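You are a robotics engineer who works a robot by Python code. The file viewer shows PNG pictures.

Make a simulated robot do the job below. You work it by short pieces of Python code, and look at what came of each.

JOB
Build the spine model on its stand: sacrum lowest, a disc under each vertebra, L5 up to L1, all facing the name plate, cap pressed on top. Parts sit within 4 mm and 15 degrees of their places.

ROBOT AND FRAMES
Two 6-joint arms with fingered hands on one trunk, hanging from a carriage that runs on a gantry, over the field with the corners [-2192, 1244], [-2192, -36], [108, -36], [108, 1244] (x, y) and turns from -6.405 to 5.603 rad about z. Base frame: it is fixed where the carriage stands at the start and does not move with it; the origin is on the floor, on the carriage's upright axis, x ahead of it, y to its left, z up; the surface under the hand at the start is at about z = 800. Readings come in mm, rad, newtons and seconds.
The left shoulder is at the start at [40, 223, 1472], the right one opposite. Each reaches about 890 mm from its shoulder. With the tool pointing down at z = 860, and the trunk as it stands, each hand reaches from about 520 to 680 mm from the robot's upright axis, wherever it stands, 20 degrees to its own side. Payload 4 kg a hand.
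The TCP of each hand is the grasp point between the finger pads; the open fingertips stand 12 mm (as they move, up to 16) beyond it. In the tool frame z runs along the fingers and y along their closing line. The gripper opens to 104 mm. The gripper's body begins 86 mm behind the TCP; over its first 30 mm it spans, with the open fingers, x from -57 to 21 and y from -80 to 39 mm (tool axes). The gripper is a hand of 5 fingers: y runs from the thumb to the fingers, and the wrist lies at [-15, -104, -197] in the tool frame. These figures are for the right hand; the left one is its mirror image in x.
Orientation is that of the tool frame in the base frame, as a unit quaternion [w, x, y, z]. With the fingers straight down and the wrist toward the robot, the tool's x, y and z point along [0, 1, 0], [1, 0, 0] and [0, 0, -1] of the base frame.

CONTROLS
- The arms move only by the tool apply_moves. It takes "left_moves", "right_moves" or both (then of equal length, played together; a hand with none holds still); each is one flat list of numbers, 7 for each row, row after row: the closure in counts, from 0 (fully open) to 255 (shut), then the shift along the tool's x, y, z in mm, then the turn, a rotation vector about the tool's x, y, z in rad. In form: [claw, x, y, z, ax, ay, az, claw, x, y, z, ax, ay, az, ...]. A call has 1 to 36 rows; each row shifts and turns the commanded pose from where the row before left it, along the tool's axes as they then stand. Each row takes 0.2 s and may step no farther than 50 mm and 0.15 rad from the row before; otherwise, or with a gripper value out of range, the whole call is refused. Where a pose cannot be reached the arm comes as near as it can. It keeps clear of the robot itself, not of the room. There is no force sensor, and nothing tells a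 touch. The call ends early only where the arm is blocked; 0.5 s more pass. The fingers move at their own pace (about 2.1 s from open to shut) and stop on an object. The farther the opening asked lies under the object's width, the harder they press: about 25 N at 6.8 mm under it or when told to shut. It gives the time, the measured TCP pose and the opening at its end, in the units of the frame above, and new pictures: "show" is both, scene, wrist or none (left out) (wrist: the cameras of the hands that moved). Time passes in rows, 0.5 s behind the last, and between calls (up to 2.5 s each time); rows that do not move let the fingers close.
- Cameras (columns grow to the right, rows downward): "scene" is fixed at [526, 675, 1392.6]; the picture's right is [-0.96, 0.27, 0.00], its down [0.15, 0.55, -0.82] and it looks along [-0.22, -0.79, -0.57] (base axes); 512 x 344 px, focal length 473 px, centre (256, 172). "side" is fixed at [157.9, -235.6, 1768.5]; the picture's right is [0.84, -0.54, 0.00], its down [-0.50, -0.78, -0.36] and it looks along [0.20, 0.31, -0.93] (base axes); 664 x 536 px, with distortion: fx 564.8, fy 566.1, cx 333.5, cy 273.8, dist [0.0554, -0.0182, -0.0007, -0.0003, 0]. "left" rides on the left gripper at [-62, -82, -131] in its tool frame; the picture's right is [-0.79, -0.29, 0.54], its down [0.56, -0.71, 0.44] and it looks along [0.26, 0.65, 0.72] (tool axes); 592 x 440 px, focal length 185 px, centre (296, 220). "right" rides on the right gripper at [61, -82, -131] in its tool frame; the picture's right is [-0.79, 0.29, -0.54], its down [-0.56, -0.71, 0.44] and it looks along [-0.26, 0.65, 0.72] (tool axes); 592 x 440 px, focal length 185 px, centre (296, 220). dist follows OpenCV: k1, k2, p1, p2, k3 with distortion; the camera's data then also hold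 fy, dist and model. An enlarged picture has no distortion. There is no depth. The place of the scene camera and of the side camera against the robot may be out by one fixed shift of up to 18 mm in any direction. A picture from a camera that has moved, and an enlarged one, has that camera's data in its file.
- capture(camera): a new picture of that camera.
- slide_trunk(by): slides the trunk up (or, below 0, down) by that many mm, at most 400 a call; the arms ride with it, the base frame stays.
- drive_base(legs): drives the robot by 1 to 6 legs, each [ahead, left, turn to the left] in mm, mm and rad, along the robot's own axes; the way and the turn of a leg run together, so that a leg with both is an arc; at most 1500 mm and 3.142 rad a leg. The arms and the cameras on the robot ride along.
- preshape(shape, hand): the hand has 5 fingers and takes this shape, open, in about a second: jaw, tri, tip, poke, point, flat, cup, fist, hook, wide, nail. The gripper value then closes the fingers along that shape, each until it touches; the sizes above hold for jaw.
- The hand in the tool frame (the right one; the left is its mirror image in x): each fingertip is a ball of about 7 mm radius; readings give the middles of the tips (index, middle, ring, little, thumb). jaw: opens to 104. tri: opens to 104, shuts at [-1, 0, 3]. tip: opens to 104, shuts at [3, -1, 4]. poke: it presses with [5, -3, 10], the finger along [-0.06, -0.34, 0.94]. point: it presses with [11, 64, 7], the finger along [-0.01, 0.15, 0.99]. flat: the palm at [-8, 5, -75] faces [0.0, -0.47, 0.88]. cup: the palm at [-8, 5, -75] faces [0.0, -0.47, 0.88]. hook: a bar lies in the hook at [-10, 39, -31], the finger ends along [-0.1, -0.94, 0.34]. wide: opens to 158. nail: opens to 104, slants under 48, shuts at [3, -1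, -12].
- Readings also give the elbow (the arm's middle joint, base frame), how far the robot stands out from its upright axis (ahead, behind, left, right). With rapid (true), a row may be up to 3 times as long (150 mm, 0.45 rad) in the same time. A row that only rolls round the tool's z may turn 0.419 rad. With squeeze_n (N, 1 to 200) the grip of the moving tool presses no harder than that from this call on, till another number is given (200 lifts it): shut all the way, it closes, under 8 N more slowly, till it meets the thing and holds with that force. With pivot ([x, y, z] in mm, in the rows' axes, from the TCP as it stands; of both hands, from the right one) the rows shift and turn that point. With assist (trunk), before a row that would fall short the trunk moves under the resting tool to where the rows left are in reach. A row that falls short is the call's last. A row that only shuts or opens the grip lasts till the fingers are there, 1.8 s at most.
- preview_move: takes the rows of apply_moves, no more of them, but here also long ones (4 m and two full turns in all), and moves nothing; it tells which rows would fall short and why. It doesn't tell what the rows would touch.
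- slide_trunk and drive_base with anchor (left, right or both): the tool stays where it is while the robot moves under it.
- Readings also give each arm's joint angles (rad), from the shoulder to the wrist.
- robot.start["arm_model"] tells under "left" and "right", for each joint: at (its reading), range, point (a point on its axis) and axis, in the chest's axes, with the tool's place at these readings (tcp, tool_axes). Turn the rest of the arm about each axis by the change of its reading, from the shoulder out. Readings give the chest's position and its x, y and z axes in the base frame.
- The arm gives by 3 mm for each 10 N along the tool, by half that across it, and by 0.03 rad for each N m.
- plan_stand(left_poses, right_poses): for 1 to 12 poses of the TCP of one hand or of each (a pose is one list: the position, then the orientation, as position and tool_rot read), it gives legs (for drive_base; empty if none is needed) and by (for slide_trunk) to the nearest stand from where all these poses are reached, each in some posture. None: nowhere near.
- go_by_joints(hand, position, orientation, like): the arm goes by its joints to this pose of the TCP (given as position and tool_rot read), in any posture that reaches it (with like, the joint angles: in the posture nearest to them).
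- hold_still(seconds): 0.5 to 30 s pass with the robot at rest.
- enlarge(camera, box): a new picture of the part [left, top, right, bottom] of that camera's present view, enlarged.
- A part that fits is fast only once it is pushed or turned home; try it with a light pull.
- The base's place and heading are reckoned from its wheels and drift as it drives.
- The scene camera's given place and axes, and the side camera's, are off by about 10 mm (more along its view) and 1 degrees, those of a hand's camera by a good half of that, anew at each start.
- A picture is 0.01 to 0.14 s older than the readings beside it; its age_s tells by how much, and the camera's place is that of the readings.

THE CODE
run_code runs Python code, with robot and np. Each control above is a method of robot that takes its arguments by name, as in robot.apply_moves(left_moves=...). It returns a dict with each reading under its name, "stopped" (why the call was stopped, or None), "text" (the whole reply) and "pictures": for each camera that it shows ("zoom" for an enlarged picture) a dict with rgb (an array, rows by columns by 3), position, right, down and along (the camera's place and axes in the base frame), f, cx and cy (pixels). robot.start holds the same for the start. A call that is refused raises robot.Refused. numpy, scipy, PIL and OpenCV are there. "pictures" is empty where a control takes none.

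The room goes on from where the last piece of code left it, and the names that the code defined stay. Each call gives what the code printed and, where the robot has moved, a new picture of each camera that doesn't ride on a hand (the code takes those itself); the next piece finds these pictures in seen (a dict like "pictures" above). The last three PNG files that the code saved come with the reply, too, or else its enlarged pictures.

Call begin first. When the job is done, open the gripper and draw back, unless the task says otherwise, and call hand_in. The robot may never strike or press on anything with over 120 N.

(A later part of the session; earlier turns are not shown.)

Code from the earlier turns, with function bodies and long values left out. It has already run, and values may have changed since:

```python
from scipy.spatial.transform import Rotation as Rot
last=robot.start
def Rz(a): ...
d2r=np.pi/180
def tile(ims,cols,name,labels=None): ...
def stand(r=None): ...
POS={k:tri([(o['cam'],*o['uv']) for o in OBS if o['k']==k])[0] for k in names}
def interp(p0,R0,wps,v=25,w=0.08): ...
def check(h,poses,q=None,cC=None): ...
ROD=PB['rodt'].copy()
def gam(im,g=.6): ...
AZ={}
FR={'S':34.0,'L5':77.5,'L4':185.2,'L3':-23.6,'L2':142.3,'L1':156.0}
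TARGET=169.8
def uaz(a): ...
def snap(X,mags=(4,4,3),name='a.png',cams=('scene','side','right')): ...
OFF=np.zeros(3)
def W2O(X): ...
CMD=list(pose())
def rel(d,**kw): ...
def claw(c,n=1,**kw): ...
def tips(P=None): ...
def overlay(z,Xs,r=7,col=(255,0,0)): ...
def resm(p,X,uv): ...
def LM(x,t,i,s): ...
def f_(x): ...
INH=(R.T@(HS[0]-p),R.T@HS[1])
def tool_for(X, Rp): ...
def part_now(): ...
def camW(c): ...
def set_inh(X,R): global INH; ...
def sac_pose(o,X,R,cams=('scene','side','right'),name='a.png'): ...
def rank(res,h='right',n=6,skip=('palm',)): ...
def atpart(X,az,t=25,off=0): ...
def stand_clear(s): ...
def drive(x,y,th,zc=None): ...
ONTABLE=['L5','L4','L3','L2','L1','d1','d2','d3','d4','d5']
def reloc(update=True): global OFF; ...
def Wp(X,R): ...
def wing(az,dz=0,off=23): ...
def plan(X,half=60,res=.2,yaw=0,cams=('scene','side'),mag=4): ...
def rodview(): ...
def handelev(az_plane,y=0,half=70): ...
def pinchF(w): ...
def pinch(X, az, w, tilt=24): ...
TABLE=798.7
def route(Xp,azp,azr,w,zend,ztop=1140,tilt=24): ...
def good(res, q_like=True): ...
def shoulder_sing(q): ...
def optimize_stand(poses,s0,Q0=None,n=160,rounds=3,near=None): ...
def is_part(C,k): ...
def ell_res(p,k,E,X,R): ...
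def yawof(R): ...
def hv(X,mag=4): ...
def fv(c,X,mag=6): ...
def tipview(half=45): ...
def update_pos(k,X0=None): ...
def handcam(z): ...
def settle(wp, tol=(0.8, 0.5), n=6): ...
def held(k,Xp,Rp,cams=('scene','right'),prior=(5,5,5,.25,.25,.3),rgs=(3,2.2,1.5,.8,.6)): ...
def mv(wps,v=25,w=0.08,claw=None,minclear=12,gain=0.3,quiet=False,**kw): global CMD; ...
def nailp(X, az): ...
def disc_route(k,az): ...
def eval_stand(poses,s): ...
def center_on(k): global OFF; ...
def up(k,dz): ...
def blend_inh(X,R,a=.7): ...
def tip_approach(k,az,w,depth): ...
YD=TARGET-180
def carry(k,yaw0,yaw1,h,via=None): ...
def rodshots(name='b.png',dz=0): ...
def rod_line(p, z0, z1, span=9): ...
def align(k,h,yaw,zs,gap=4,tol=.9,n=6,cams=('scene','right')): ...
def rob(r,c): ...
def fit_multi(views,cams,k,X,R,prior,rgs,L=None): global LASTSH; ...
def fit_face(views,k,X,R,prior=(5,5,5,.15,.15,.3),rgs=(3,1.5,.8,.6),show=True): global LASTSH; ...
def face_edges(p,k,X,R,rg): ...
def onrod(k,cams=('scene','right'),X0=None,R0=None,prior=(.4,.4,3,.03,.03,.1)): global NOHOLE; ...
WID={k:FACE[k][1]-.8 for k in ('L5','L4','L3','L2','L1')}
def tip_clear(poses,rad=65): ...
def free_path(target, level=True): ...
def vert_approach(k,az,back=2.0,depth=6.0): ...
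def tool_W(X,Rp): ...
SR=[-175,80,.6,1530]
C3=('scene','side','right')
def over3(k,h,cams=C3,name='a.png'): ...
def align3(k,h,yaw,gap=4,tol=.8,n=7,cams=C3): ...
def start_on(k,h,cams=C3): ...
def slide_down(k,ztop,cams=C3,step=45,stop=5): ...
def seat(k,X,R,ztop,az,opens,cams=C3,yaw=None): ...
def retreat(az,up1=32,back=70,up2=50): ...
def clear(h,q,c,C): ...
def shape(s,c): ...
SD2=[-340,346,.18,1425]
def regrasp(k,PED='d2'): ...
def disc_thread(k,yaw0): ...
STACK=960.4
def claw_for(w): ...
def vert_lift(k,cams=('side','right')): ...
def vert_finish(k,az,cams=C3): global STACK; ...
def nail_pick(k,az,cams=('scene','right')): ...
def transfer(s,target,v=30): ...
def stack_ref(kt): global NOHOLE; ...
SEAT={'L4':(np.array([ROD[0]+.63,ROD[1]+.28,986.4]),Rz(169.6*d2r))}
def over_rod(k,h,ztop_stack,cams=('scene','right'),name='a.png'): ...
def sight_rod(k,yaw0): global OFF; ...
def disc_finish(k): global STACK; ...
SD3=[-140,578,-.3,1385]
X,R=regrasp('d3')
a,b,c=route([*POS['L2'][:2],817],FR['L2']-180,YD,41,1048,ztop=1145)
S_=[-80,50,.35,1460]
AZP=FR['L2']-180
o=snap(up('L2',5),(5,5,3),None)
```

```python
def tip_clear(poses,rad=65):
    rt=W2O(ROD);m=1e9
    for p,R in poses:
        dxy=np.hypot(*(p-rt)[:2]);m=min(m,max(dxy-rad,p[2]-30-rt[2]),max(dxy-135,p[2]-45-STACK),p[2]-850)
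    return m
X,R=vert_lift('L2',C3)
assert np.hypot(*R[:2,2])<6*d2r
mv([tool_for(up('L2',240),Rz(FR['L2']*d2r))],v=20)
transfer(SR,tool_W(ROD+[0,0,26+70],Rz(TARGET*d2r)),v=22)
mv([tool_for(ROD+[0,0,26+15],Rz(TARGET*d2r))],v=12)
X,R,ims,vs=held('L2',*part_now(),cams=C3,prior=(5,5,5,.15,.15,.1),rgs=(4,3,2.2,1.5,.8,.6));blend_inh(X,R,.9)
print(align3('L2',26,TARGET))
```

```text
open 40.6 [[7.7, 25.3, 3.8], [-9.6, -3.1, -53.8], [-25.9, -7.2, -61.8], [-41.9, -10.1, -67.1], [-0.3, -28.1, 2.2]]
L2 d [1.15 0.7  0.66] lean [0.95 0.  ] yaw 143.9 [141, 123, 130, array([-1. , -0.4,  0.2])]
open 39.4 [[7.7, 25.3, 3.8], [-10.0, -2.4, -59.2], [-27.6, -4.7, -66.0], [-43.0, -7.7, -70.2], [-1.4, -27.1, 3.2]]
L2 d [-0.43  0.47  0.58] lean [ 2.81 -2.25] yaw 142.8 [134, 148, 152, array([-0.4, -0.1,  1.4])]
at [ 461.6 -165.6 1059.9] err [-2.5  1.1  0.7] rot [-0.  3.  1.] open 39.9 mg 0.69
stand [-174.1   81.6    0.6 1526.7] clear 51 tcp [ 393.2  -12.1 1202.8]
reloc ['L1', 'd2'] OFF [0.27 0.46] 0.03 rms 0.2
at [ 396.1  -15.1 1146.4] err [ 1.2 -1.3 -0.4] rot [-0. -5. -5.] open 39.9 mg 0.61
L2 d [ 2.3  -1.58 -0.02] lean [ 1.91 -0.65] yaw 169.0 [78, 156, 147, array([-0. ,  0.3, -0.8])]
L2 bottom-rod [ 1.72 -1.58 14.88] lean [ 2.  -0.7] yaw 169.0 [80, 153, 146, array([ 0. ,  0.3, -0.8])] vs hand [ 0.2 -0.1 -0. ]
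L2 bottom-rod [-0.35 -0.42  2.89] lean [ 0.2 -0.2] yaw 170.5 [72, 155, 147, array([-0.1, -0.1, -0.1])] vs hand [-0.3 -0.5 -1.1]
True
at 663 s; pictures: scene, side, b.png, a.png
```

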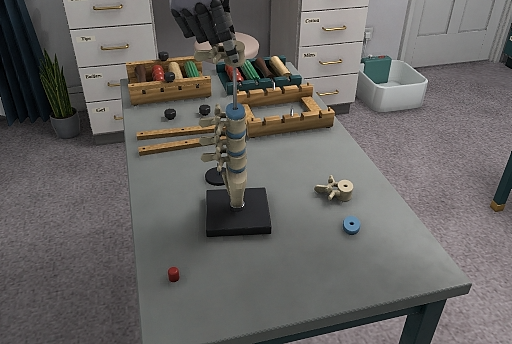

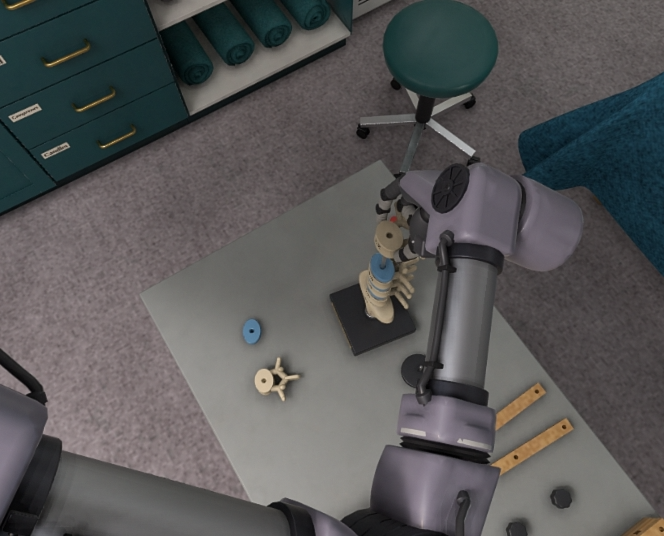

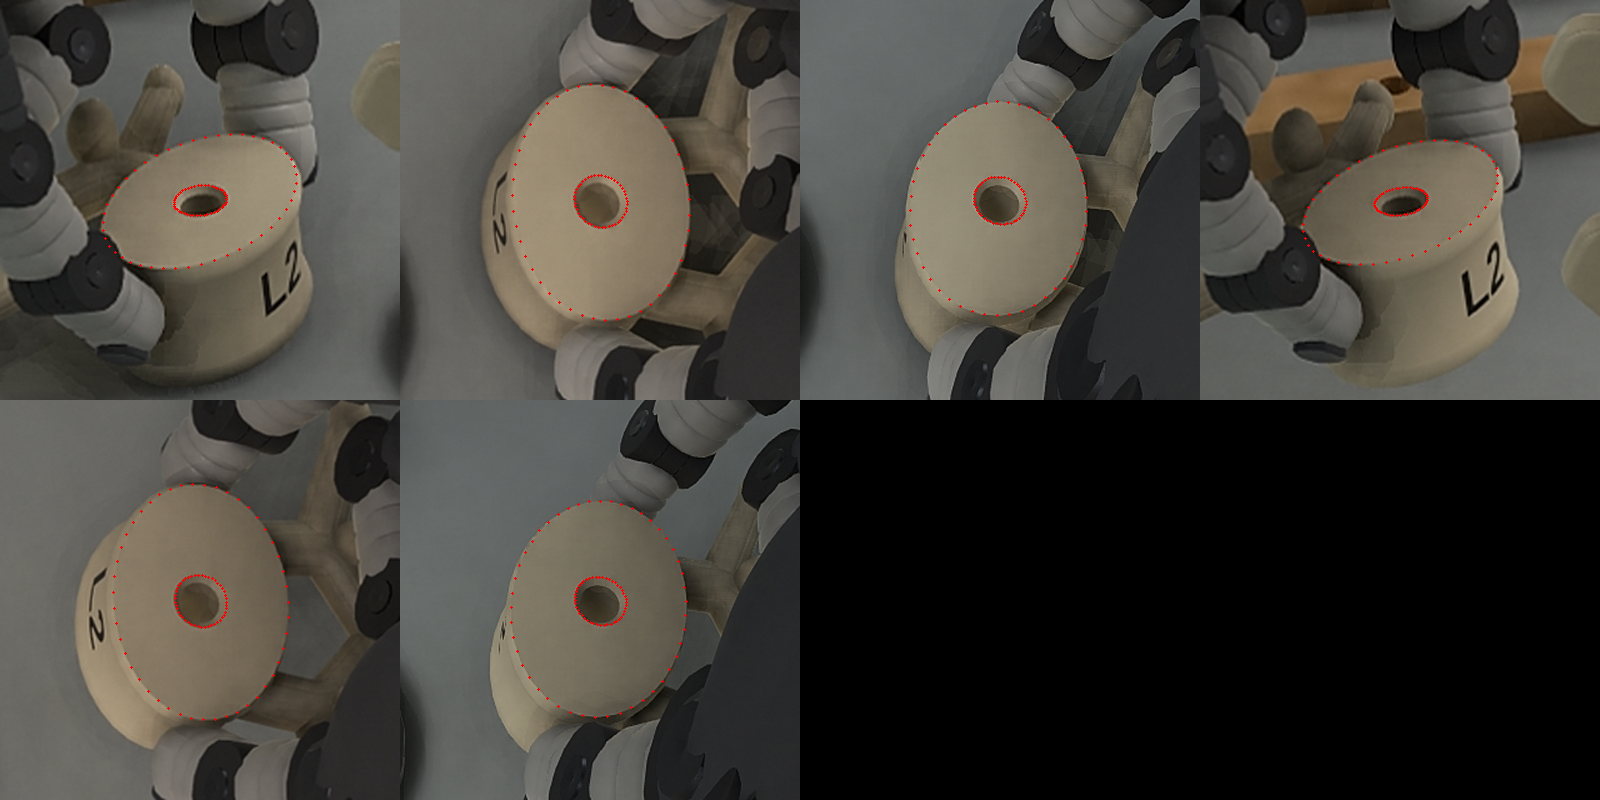

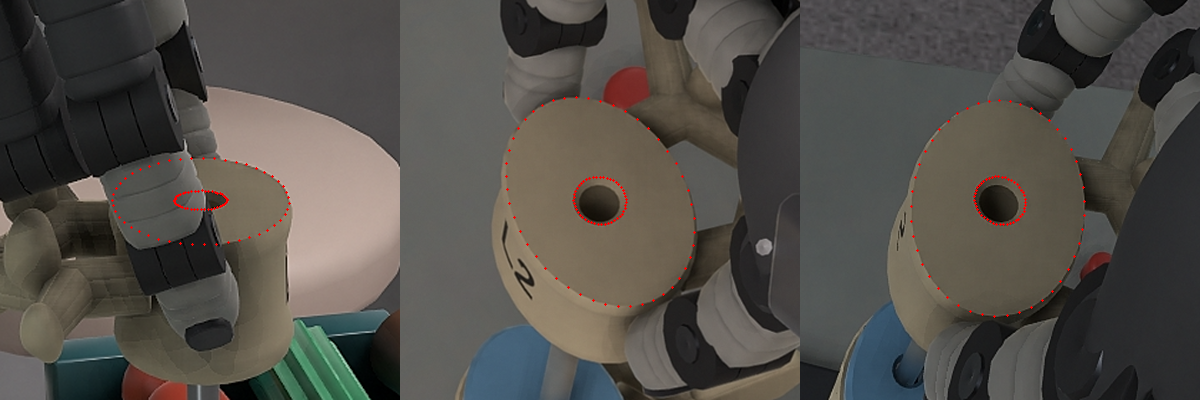

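```python
vert_finish('L2',YD)
X,R,_=onrod('L2',cams=('scene','side'),X0=[*ROD[:2],STACK],R0=Rz(TARGET*d2r));SEAT['L2']=(X,R);TOPV='L2'
update_pos('d2');PAZ=AZ['d2']-90
P=POS['d2'][:2];Xr=ROD[:2]
ps=[nailp([*P,z],PAZ) for z in (807,900,1000)]+[nailp([*(P+(Xr-P)*s),1000+170*min(1,2*s)],PAZ+(TARGET-270-PAZ)*s) for s in (.25,.5,.75,1)]+[nailp([*Xr,z],TARGET-270) for z in (1120,1068)]
print(eval_stand(ps,SD2),eval_stand(ps,SD3));B=optimize_stand(ps,[-250,450,-.1,1420],n=220)
```

```text
L2 bottom-rod [-0.04 -0.59 -6.13] lean [ 0.2 -0.3] yaw 170.4 [72, 160, 146, array([-0.4, -0.7, -0.1])] vs hand [ 0.1 -0.6 -0.8]
L2 bottom-rod [ -0.07  -0.02 -18.72] lean [ 0.7 -0.4] yaw 170.6 [76, 154, 147, array([-1.1, -0.3,  0.3])] vs hand [ 0.3 -0.  -0.4]
L2 top z 1072.7 (expected 1073.8) xy [-0.37 -0.46] lean [ 0.1 -0.2] yaw 170.5 [42, 97, 91, array([ 0.3, -1.1, -0.2])]
L2 top z 1063.0 (expected 1063.4) xy [-0.3  -0.42] lean [ 0.3 -0.3] yaw 170.5 [41, 93, 86, array([-0.4, -1.2,  0.3])]
at [ 392.6  -14.5 1053. ] err [-0.3 -2.2 -0.6] rot [ 3. -1.  6.] open 39.9 mg 0.74
L2 top z 1058.5 (expected 1058.4) xy [-0.04 -0.39] lean [-0.3  0.1] yaw 170.5 [41, 95, 90, array([ 0.7, -0.7,  0.1])]
open 46.8 [[8.2, 30.4, 3.9], [-10.2, -3.3, -49.1], [-25.9, -6.8, -57.3], [-42.4, -9.6, -63.2], [-0.3, -31.8, 2.8]]
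open 53.0 [[7.4, 33.1, 3.3], [-9.8, -4.0, -48.3], [-25.8, -7.3, -55.7], [-41.6, -9.1, -62.2], [-0.1, -35.3, 3.1]]
at [ 464.2  -27.1 1133.7] err [-0.5 -1.9 -1.9] rot [ 3. -1.  6.] open 53.6 mg 0.55
L2 top z 1058.3 (expected 1058.4) xy [-0.16 -0.26] lean [0.2 0. ] yaw 170.0 [89, 87, array([0., 0., 0.])]
L2 top z 1058.3 (expected 1058.4) xy [-0.16 -0.26] lean [ 0.2 -0. ] yaw 170.1 [86, 89, array([0., 0., 0.])]
d2 moved [ 0.21 -0.16 -0.  ] az -26.8 [157]
(np.float64(0.25), 31, np.float64(0.38)) (np.float64(0.22), 49, np.float64(0.39))
stand [-170.7   601.46   -0.1  1448.64] score 0.56 margin 0.56 clear 41 sv 0.27 [-0.08  0.36  1.19 -0.03 -0.56  0.68] [ 0.59  0.55  1.11  0.46 -1.11 -0.  ]
at 674 s; pictures: scene, side, a.png
```

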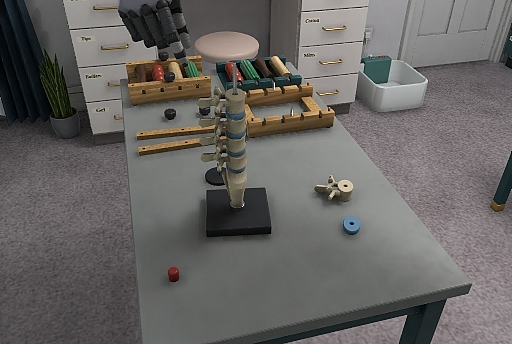

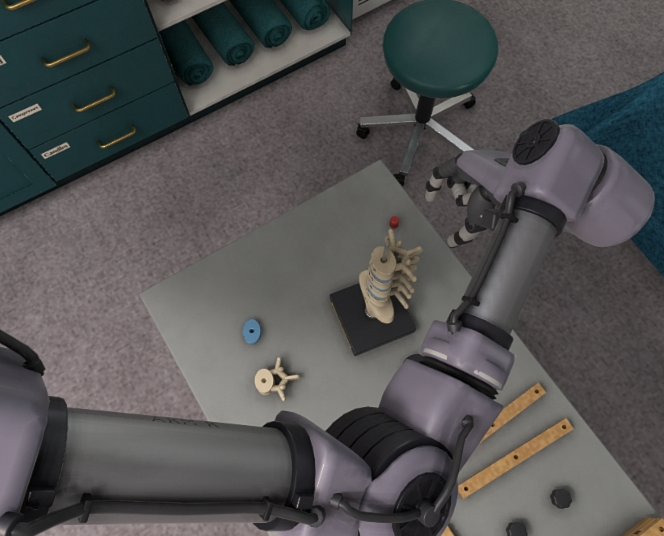

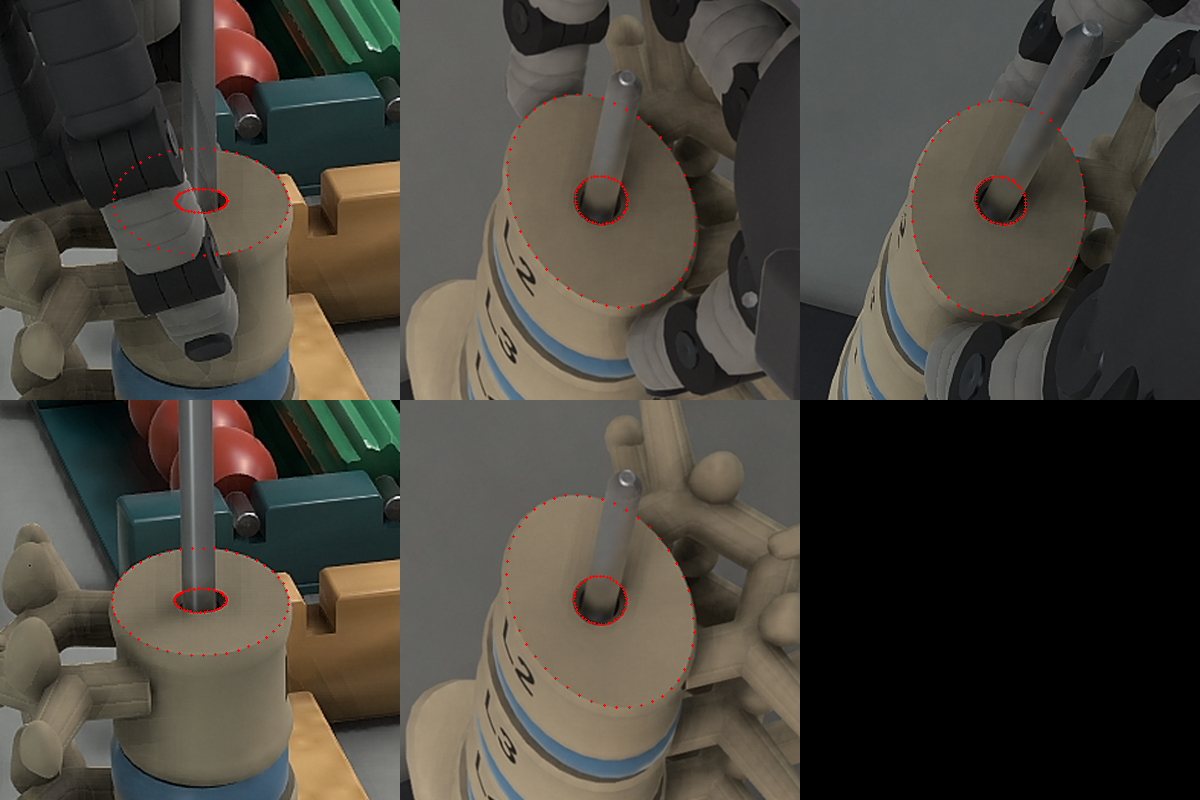

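```python
def nail_pick(k,az,cams=('scene','right'),bias=0):
    P=lambda z:Wp(*nailp(np.r_[POS[k][:2],z]+bias*uaz(az),az));pr=(5,5,5,.1,.1,.2) if len(cams)>1 else (3,3,.5,.05,.05,.15)
    shape('nail',150)
    mv(free_path(P(900)),v=25,quiet=True);reloc()
    mv([P(842)],v=15,minclear=0,quiet=True);center_on(k)
    mv([P(824)],v=8,minclear=0,quiet=True);center_on(k)
    mv([P(TABLE+15)],v=5,minclear=0,quiet=True);center_on(k)
    mv([P(TABLE+11.5)],v=2,minclear=0,gain=.2);mv([P(TABLE+9.3)],v=2,minclear=0,gain=0)
    claw(255,2,squeeze_n=5)
    X,R,ims,vs=held(k,POS[k],Rz(AZ[k]*d2r),cams,pr);set_inh(X,R)
    rel([0,0,32],v=8,minclear=0,gain=0)
    X,R,ims2,vs2=held(k,*part_now(),cams,pr);blend_inh(X,R);tile(ims+ims2,4,'a.png');ONTABLE.remove(k)
    return X,R
S_=[-175,590,-.1,1450];print(eval_stand(ps,S_))
transfer(S_,nailp([200,70,1020],PAZ))
X,R=nail_pick('d2',PAZ,bias=2.5);print(INH[0],last['right_fingertips'])
```

```text
(np.float64(0.56), 40, np.float64(0.3))
stand [-172.9   594.1    -0.11 1451.5 ] clear 55 tcp [ 198.1   67.6 1097.7]
reloc ['L1', 'd2'] OFF [1.19 1.84] 0.02 rms 0.04
open 42.4 [[7.9, 28.6, -11.8], [-10.1, -3.7, -46.8], [-25.8, -7.3, -55.7], [-41.6, -9.1, -62.2], [0.2, -27.4, -12.7]]
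reloc ['d2'] OFF [0.57 2.19] 0.02 rms 0.0
d2 seen at [-0.07 -0.99  0.  ] yaw -0.4 [123]
d2 seen at [ 0.93 -0.04  0.  ] yaw -0.3 [130]
d2 seen at [ 0.12  0.47 -0.  ] yaw -0.3 [137]
at [187.1  70.5 797.4] err [ 1.4 -0.7 -0. ] rot [ 1.  7. -4.] open 42.0 mg 0.74
at [187.1  71.6 795.3] err [1.4 0.4 0.1] rot [-7.  1. -4.] open 42.3 mg 0.74
open 29.4 [[7.6, 20.1, -12.2], [-9.9, -4.5, -48.9], [-25.4, -7.4, -56.7], [-41.5, -9.4, -62.5], [0.4, -23.7, -12.8]]
d2 d [ 0.89 -0.55 -0.16] lean [ 0.16 -0.47] yaw -25.5 [120, 126, array([-0.9,  1. , -0.8])]
at [185.7  70.2 828.1] err [-0.  -1.   0.9] rot [-11.  -1.  -6.] open 27.4 mg 0.75
d2 d [0.02 0.33 0.2 ] lean [ 0.93 -0.49] yaw -24.6 [137, 120, array([-0.4, -0.3,  0.4])]
[  7.04  -0.48 -13.52] [[8.6, 19.4, -12.7], [-9.1, -2.8, -57.9], [-27.7, -6.0, -64.4], [-42.8, -8.6, -70.4], [-0.3, -23.5, -13.6]]
at 696 s; pictures: scene, side, a.png
```

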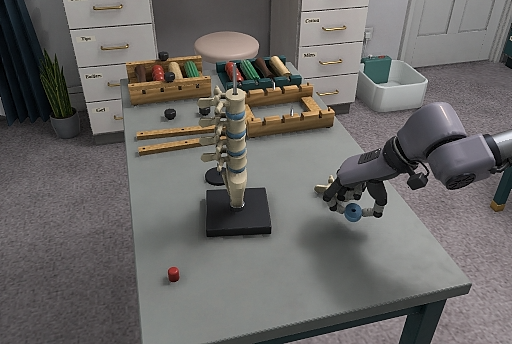

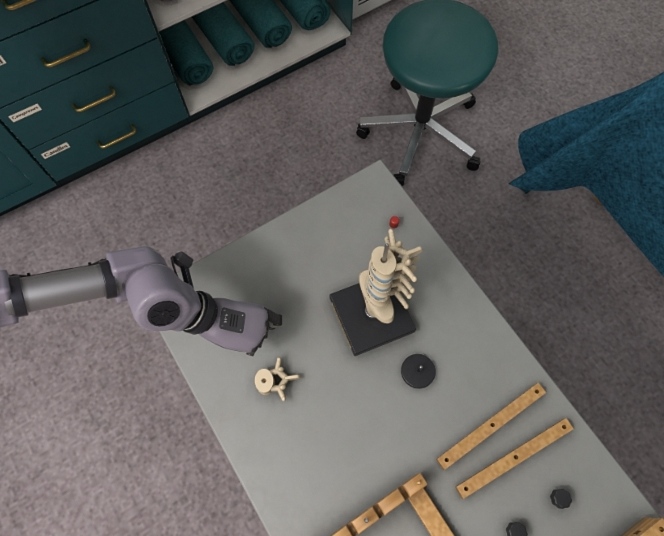

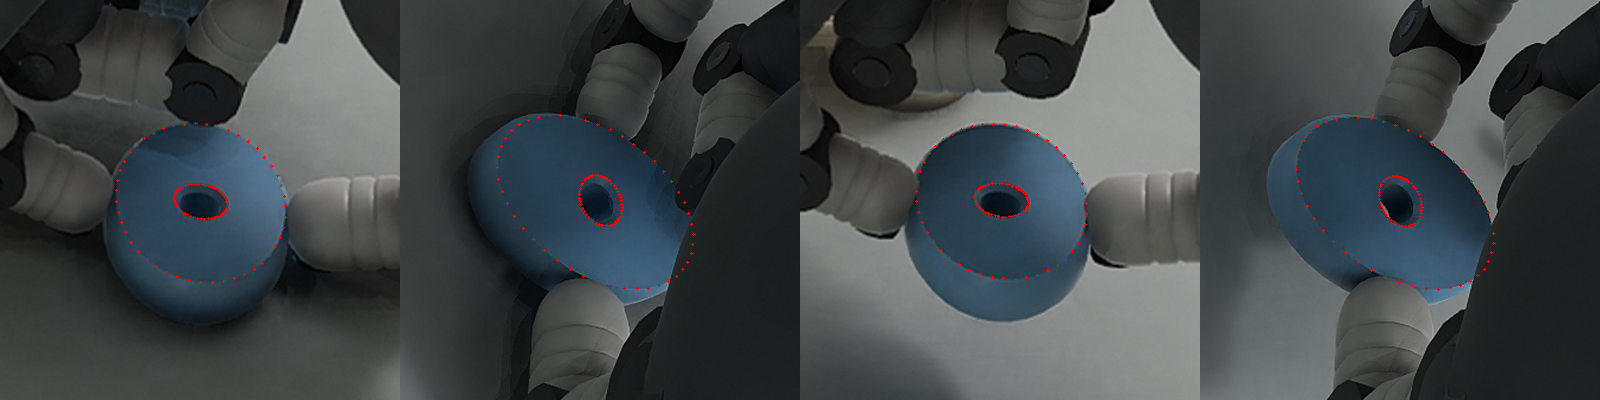

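```python
import inspect
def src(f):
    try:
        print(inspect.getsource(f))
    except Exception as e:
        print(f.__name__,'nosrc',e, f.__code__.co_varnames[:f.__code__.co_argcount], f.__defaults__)
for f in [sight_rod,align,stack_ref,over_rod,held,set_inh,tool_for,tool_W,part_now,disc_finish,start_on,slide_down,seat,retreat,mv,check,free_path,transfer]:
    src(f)
print(INH, STACK, OFF)
```

```text
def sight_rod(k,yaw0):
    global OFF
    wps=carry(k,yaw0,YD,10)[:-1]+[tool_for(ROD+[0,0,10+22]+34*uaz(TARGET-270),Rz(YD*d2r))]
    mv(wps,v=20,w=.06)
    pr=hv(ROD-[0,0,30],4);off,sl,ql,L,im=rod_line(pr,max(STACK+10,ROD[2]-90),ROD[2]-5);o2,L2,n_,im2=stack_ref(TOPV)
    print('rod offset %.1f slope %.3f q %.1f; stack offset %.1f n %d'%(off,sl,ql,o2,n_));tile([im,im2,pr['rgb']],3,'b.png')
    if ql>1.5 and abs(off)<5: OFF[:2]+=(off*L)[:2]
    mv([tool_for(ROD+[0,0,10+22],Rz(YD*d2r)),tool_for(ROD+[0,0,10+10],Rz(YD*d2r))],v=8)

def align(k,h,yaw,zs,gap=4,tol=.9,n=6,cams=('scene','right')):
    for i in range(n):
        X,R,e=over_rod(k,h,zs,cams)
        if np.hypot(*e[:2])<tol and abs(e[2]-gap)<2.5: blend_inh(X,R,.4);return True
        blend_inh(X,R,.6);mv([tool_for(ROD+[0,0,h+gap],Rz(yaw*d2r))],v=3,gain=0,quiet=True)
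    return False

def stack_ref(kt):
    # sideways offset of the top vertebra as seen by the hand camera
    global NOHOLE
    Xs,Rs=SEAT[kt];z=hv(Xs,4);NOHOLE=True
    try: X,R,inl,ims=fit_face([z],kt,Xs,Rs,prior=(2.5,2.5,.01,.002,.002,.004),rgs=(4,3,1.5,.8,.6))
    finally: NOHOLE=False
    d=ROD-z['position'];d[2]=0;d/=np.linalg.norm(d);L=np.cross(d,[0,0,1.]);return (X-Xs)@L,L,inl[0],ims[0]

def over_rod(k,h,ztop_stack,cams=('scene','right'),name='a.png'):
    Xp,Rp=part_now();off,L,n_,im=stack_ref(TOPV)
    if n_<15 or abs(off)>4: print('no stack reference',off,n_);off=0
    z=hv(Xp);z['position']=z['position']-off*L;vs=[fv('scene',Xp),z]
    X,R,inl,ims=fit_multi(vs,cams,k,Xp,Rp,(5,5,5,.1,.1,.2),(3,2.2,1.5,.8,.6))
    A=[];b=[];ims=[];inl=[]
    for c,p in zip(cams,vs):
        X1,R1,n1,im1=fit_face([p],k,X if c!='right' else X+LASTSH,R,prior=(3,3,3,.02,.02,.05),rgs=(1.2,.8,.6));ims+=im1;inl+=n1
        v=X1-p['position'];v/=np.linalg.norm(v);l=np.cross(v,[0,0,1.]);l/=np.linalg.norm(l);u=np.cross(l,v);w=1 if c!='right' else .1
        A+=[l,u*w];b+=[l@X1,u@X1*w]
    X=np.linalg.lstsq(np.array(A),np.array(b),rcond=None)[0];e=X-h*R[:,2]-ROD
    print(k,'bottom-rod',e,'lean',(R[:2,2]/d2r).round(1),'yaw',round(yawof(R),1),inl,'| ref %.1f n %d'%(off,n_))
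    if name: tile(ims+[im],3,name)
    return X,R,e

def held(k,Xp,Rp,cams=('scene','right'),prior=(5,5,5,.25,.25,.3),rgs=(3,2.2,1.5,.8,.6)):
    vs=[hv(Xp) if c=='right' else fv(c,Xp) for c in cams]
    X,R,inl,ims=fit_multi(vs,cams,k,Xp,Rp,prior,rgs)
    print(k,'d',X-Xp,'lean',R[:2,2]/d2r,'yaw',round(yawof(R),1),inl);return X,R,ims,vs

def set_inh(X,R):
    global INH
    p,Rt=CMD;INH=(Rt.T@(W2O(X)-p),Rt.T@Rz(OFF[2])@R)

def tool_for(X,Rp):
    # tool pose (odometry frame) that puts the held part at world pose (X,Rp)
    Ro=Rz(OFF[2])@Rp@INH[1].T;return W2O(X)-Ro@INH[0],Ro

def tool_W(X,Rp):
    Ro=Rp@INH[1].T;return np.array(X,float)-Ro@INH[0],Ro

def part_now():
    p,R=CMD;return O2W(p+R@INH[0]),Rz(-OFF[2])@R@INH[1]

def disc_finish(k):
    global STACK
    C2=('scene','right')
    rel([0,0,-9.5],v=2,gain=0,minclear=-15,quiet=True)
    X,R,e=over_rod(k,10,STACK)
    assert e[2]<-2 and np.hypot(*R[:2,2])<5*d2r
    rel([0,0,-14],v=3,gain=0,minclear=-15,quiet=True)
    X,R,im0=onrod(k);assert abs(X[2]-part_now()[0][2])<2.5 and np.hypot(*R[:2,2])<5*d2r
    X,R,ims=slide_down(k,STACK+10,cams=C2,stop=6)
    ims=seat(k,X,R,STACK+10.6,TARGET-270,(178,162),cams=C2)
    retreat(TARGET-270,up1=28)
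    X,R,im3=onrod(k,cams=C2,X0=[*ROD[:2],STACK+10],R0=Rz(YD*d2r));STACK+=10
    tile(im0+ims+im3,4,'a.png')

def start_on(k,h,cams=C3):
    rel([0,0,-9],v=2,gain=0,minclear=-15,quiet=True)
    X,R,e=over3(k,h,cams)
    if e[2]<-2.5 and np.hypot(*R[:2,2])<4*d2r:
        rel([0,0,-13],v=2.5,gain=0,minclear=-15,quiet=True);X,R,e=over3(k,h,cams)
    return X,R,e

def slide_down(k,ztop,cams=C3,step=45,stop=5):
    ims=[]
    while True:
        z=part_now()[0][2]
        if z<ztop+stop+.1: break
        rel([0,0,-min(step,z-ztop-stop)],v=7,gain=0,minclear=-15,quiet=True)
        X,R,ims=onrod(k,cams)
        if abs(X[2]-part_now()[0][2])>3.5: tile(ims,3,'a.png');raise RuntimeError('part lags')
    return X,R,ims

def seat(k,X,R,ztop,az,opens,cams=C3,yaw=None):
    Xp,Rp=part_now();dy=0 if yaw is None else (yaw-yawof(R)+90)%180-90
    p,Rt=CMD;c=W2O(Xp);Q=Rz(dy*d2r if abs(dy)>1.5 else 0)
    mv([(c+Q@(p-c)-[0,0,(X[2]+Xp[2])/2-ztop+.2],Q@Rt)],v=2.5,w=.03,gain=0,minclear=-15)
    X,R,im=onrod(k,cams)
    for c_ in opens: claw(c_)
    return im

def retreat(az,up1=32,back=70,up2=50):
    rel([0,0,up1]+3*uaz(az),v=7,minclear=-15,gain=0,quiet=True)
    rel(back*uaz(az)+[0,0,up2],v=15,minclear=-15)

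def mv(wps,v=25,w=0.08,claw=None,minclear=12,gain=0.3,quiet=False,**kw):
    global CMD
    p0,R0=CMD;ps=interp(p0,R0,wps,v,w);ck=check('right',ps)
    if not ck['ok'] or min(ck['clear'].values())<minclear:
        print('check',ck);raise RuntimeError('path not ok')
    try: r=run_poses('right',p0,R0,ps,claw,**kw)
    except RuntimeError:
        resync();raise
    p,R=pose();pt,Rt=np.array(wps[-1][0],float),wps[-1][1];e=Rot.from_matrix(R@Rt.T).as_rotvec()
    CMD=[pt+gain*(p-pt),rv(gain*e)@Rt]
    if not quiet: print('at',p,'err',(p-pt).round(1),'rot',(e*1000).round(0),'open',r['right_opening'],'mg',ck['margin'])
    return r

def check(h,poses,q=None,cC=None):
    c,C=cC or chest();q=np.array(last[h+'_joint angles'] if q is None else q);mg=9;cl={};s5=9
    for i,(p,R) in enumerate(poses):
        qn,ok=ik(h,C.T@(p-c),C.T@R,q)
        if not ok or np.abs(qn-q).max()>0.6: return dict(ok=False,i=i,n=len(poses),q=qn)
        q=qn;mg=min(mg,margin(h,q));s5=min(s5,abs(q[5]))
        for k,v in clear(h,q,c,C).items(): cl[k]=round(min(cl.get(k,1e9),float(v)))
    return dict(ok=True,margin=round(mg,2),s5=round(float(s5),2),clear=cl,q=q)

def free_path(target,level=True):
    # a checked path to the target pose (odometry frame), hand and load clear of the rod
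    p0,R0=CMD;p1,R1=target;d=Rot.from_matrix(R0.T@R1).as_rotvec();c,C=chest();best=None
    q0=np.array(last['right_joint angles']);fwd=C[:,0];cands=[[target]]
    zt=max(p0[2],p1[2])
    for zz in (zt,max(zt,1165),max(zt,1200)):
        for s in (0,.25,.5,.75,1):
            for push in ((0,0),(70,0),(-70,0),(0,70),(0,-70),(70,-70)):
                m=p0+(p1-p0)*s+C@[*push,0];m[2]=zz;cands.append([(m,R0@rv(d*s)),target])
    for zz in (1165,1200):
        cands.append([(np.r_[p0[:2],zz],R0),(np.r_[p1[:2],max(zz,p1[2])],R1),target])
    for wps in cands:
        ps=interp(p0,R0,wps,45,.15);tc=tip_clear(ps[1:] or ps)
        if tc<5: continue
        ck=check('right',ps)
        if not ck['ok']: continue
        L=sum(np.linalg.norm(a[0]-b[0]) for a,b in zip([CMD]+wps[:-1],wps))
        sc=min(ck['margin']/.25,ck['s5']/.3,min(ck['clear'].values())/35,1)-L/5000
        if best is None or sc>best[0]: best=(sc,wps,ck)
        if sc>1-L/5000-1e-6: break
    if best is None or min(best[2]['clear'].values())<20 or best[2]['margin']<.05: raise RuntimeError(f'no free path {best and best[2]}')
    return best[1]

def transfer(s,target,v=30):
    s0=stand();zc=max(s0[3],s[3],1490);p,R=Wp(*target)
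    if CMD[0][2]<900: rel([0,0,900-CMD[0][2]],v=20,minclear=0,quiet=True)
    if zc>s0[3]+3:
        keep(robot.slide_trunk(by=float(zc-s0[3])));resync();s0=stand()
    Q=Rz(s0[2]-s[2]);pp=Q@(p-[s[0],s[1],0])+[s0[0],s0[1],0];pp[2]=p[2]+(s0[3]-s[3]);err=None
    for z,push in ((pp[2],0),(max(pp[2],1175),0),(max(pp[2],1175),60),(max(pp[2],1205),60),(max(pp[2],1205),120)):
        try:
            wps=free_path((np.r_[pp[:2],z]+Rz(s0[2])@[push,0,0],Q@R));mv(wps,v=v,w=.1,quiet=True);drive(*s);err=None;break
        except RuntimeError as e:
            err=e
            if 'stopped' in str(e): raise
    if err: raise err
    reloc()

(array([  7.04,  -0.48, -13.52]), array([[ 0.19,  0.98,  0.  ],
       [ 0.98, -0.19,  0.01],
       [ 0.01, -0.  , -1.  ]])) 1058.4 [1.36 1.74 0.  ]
at 696 s; pictures: none, as the robot has not moved
```

```python
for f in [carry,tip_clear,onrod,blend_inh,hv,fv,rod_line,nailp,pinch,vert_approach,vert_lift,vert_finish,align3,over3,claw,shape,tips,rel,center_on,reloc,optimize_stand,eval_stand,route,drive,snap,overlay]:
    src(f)
print(stand(), part_now(), yawof(part_now()[1]))
print(tips())
```

```text
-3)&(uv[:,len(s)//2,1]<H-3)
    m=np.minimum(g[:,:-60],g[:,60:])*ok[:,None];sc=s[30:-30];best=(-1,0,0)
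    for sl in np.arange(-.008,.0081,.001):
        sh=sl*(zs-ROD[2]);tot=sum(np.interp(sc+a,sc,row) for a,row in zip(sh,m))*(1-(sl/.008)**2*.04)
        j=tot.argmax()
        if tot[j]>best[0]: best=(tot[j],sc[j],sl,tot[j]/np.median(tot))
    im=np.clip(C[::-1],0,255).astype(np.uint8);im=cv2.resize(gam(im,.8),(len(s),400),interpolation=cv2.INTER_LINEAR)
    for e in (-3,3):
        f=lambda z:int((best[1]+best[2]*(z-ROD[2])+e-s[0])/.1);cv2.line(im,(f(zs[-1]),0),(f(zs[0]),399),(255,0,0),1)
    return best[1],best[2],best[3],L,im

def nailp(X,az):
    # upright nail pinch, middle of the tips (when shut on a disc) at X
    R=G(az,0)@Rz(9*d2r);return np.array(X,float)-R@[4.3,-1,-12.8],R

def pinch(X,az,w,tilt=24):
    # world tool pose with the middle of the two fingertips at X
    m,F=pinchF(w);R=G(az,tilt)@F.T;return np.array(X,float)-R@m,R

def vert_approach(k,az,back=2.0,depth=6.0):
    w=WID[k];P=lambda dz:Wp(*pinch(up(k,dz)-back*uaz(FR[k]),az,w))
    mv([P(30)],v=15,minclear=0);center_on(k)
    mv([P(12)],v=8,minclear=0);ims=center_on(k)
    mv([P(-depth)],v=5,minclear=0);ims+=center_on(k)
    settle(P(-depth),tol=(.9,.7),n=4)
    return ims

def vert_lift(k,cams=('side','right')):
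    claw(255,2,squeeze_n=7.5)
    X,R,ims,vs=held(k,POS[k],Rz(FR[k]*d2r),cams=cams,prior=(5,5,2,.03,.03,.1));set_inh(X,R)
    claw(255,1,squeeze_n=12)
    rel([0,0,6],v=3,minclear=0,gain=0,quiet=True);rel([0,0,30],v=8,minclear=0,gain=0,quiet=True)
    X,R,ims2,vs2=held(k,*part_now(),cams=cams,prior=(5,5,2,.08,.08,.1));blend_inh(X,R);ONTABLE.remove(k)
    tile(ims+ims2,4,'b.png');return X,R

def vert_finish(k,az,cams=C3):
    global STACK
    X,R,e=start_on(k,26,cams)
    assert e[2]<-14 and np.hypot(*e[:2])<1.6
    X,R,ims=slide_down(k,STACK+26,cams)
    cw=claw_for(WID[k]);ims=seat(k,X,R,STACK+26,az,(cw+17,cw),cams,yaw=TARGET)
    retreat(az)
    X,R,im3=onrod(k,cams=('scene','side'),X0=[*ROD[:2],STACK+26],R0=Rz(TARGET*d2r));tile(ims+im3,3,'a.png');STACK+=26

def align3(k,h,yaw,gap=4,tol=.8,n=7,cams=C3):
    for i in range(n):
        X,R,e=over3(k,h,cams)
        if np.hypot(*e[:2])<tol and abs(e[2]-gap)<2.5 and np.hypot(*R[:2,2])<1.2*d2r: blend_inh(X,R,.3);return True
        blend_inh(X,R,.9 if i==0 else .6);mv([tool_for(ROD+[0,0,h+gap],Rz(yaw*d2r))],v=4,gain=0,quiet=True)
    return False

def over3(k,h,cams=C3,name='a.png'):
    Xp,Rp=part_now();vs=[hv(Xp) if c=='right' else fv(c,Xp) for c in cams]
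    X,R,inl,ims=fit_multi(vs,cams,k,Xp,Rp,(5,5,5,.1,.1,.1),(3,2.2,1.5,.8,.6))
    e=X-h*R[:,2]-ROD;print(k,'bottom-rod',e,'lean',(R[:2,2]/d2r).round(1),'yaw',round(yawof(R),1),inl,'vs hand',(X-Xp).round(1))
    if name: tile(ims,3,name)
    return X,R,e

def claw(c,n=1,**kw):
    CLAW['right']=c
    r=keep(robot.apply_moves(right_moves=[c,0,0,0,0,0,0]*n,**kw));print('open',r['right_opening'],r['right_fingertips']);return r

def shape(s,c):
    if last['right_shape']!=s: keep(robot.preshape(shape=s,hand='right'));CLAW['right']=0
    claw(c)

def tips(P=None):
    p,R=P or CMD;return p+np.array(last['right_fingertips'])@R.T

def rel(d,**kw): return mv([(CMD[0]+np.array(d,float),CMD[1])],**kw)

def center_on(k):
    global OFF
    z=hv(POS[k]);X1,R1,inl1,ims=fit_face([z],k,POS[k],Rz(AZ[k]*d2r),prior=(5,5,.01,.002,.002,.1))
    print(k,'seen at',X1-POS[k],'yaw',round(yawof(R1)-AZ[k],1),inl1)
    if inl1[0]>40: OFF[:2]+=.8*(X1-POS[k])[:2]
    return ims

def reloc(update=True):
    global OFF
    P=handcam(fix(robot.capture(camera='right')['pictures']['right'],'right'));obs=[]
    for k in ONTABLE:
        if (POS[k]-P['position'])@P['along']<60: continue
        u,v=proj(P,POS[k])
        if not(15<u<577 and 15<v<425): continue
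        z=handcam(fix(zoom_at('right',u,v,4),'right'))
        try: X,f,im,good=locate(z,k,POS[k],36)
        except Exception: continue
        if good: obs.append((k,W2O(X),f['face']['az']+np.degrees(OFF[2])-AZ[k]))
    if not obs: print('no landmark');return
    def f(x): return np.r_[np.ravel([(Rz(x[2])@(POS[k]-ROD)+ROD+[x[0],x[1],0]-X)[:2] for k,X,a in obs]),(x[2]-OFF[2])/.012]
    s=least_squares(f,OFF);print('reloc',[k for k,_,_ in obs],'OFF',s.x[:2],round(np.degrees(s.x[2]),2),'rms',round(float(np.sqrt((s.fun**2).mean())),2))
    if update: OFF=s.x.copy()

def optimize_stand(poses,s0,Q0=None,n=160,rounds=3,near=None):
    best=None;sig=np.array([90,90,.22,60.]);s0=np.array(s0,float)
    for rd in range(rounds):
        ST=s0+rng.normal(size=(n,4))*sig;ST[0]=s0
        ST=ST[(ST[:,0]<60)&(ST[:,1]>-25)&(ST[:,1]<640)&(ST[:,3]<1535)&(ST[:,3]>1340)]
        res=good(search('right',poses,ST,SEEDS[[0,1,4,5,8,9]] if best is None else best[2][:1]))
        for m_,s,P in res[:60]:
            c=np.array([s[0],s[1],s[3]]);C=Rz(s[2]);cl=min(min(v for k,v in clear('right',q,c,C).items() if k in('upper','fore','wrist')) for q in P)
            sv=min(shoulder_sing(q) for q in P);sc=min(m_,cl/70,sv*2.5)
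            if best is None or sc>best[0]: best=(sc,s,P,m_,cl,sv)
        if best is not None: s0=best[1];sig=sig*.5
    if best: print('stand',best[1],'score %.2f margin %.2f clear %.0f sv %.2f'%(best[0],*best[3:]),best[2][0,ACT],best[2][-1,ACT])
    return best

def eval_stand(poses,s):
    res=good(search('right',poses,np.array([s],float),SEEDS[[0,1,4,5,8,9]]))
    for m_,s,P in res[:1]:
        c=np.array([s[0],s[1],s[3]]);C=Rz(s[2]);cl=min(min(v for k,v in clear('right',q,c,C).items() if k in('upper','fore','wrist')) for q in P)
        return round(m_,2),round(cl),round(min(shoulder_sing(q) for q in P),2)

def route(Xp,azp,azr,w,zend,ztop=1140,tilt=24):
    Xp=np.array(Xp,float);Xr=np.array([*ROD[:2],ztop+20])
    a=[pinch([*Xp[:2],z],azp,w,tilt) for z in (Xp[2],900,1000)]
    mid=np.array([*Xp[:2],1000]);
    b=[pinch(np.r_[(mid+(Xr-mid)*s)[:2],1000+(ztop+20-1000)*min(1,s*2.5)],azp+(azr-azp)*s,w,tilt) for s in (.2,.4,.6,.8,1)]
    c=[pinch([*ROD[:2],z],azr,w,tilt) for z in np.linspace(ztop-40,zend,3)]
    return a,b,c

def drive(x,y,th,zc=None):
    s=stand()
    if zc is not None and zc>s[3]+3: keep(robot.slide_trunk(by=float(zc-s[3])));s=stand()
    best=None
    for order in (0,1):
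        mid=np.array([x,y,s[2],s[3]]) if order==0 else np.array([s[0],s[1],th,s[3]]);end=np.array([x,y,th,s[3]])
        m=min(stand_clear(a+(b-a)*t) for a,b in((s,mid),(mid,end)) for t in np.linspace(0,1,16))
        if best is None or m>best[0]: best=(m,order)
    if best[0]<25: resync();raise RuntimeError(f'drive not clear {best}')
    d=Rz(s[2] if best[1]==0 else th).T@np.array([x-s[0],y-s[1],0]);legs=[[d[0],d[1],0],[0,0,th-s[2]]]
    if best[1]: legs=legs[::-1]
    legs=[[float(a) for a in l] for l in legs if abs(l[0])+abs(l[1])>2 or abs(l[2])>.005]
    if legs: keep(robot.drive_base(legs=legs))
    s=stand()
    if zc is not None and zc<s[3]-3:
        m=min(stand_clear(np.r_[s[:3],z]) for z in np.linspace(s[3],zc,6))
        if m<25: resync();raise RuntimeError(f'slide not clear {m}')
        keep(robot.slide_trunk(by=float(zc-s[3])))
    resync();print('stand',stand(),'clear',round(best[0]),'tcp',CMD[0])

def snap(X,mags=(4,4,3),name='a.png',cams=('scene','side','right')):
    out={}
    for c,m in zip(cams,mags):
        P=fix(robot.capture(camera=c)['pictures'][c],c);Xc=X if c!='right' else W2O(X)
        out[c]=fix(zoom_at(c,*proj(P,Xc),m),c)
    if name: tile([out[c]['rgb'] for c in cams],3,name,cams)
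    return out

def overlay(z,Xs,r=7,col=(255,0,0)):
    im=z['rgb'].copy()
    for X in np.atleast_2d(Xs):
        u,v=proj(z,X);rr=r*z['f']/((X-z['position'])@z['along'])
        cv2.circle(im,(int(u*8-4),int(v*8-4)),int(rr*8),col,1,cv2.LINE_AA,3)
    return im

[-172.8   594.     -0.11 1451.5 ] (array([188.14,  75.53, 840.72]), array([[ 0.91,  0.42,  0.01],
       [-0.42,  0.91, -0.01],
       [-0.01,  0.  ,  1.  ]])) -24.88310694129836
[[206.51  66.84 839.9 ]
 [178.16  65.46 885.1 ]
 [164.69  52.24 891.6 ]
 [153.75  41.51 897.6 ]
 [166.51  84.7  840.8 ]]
at 696 s; pictures: none, as the robot has not moved
```

```python
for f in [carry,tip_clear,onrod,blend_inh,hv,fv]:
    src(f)
wps=carry('d2',-24.9,YD,10)[:-1]+[tool_for(ROD+[0,0,10+22]+34*uaz(TARGET-270),Rz(YD*d2r))]
for w in wps: print(w[0], Rot.from_matrix(w[1]).as_rotvec())
ps=interp(*CMD,wps,20,.06);print(check('right',ps),tip_clear(ps))
```

```text
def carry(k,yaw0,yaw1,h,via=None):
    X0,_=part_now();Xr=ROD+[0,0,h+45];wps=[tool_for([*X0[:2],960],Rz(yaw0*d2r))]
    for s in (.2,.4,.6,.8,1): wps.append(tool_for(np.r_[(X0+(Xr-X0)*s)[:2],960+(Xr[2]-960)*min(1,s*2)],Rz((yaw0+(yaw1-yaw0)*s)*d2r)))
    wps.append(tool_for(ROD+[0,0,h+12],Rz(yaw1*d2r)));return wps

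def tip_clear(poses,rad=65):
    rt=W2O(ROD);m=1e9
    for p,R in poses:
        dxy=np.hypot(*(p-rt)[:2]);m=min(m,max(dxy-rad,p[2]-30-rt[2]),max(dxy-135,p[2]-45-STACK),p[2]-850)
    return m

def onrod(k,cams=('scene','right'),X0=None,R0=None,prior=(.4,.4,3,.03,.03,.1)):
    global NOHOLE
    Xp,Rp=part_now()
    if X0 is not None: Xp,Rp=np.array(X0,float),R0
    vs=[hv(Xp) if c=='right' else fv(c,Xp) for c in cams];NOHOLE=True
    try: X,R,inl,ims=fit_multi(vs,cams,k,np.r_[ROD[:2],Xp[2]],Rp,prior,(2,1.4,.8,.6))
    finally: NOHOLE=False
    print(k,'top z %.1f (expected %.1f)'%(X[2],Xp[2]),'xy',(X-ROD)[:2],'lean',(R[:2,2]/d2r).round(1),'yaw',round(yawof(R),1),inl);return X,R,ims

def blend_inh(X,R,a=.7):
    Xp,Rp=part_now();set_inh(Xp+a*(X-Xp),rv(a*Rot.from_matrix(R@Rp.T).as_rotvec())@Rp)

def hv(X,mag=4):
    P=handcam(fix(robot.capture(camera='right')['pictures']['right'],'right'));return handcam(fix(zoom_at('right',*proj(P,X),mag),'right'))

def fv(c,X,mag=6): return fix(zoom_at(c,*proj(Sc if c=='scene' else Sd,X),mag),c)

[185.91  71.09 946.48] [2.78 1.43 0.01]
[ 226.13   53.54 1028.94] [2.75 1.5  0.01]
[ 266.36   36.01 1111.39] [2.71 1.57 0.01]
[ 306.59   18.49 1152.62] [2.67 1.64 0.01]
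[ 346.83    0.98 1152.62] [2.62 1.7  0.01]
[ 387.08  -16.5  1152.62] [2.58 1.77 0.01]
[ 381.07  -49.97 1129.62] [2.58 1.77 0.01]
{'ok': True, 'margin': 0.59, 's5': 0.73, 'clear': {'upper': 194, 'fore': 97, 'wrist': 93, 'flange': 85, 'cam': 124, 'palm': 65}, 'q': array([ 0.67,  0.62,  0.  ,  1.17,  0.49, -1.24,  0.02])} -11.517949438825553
at 696 s; pictures: none, as the robot has not moved
```

```python
mv(wps[:1],v=15,w=.06,minclear=0)
X,R,ims,vs=held('d2',*part_now(),cams=('scene','right'),prior=(5,5,5,.1,.1,.2))
mv(wps[1:],v=20,w=.06)
pr=hv(ROD-[0,0,30],4);off,sl,ql,L,im=rod_line(pr,max(STACK+10,ROD[2]-90),ROD[2]-5);o2,L2,n_,im2=stack_ref(TOPV)
print('rod offset %.1f slope %.3f q %.1f; stack offset %.1f n %d'%(off,sl,ql,o2,n_),L,L2);tile([im,im2,pr['rgb']]+ims,3,'b.png')
o=snap(ROD+[0,0,0],(4,4,2))
```

```text
at [184.9  73.5 946.3] err [-1.   2.4 -0.2] rot [-4.  1.  4.] open 27.4 mg 0.73
d2 d [-0.32  1.89  0.46] lean [ 0.05 -0.05] yaw -24.6 [145, 125, array([ 0.3, -0.1,  0.1])]
at [ 381.5  -49.  1130.2] err [0.4 1.  0.6] rot [-4. -2. -2.] open 27.4 mg 0.59
rod offset 1.1 slope 0.000 q 4.5; stack offset 1.2 n 92 [-0.65 -0.76  0.  ] [-0.65 -0.76  0.  ]
at 703 s; pictures: scene, side, b.png, a.png
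```

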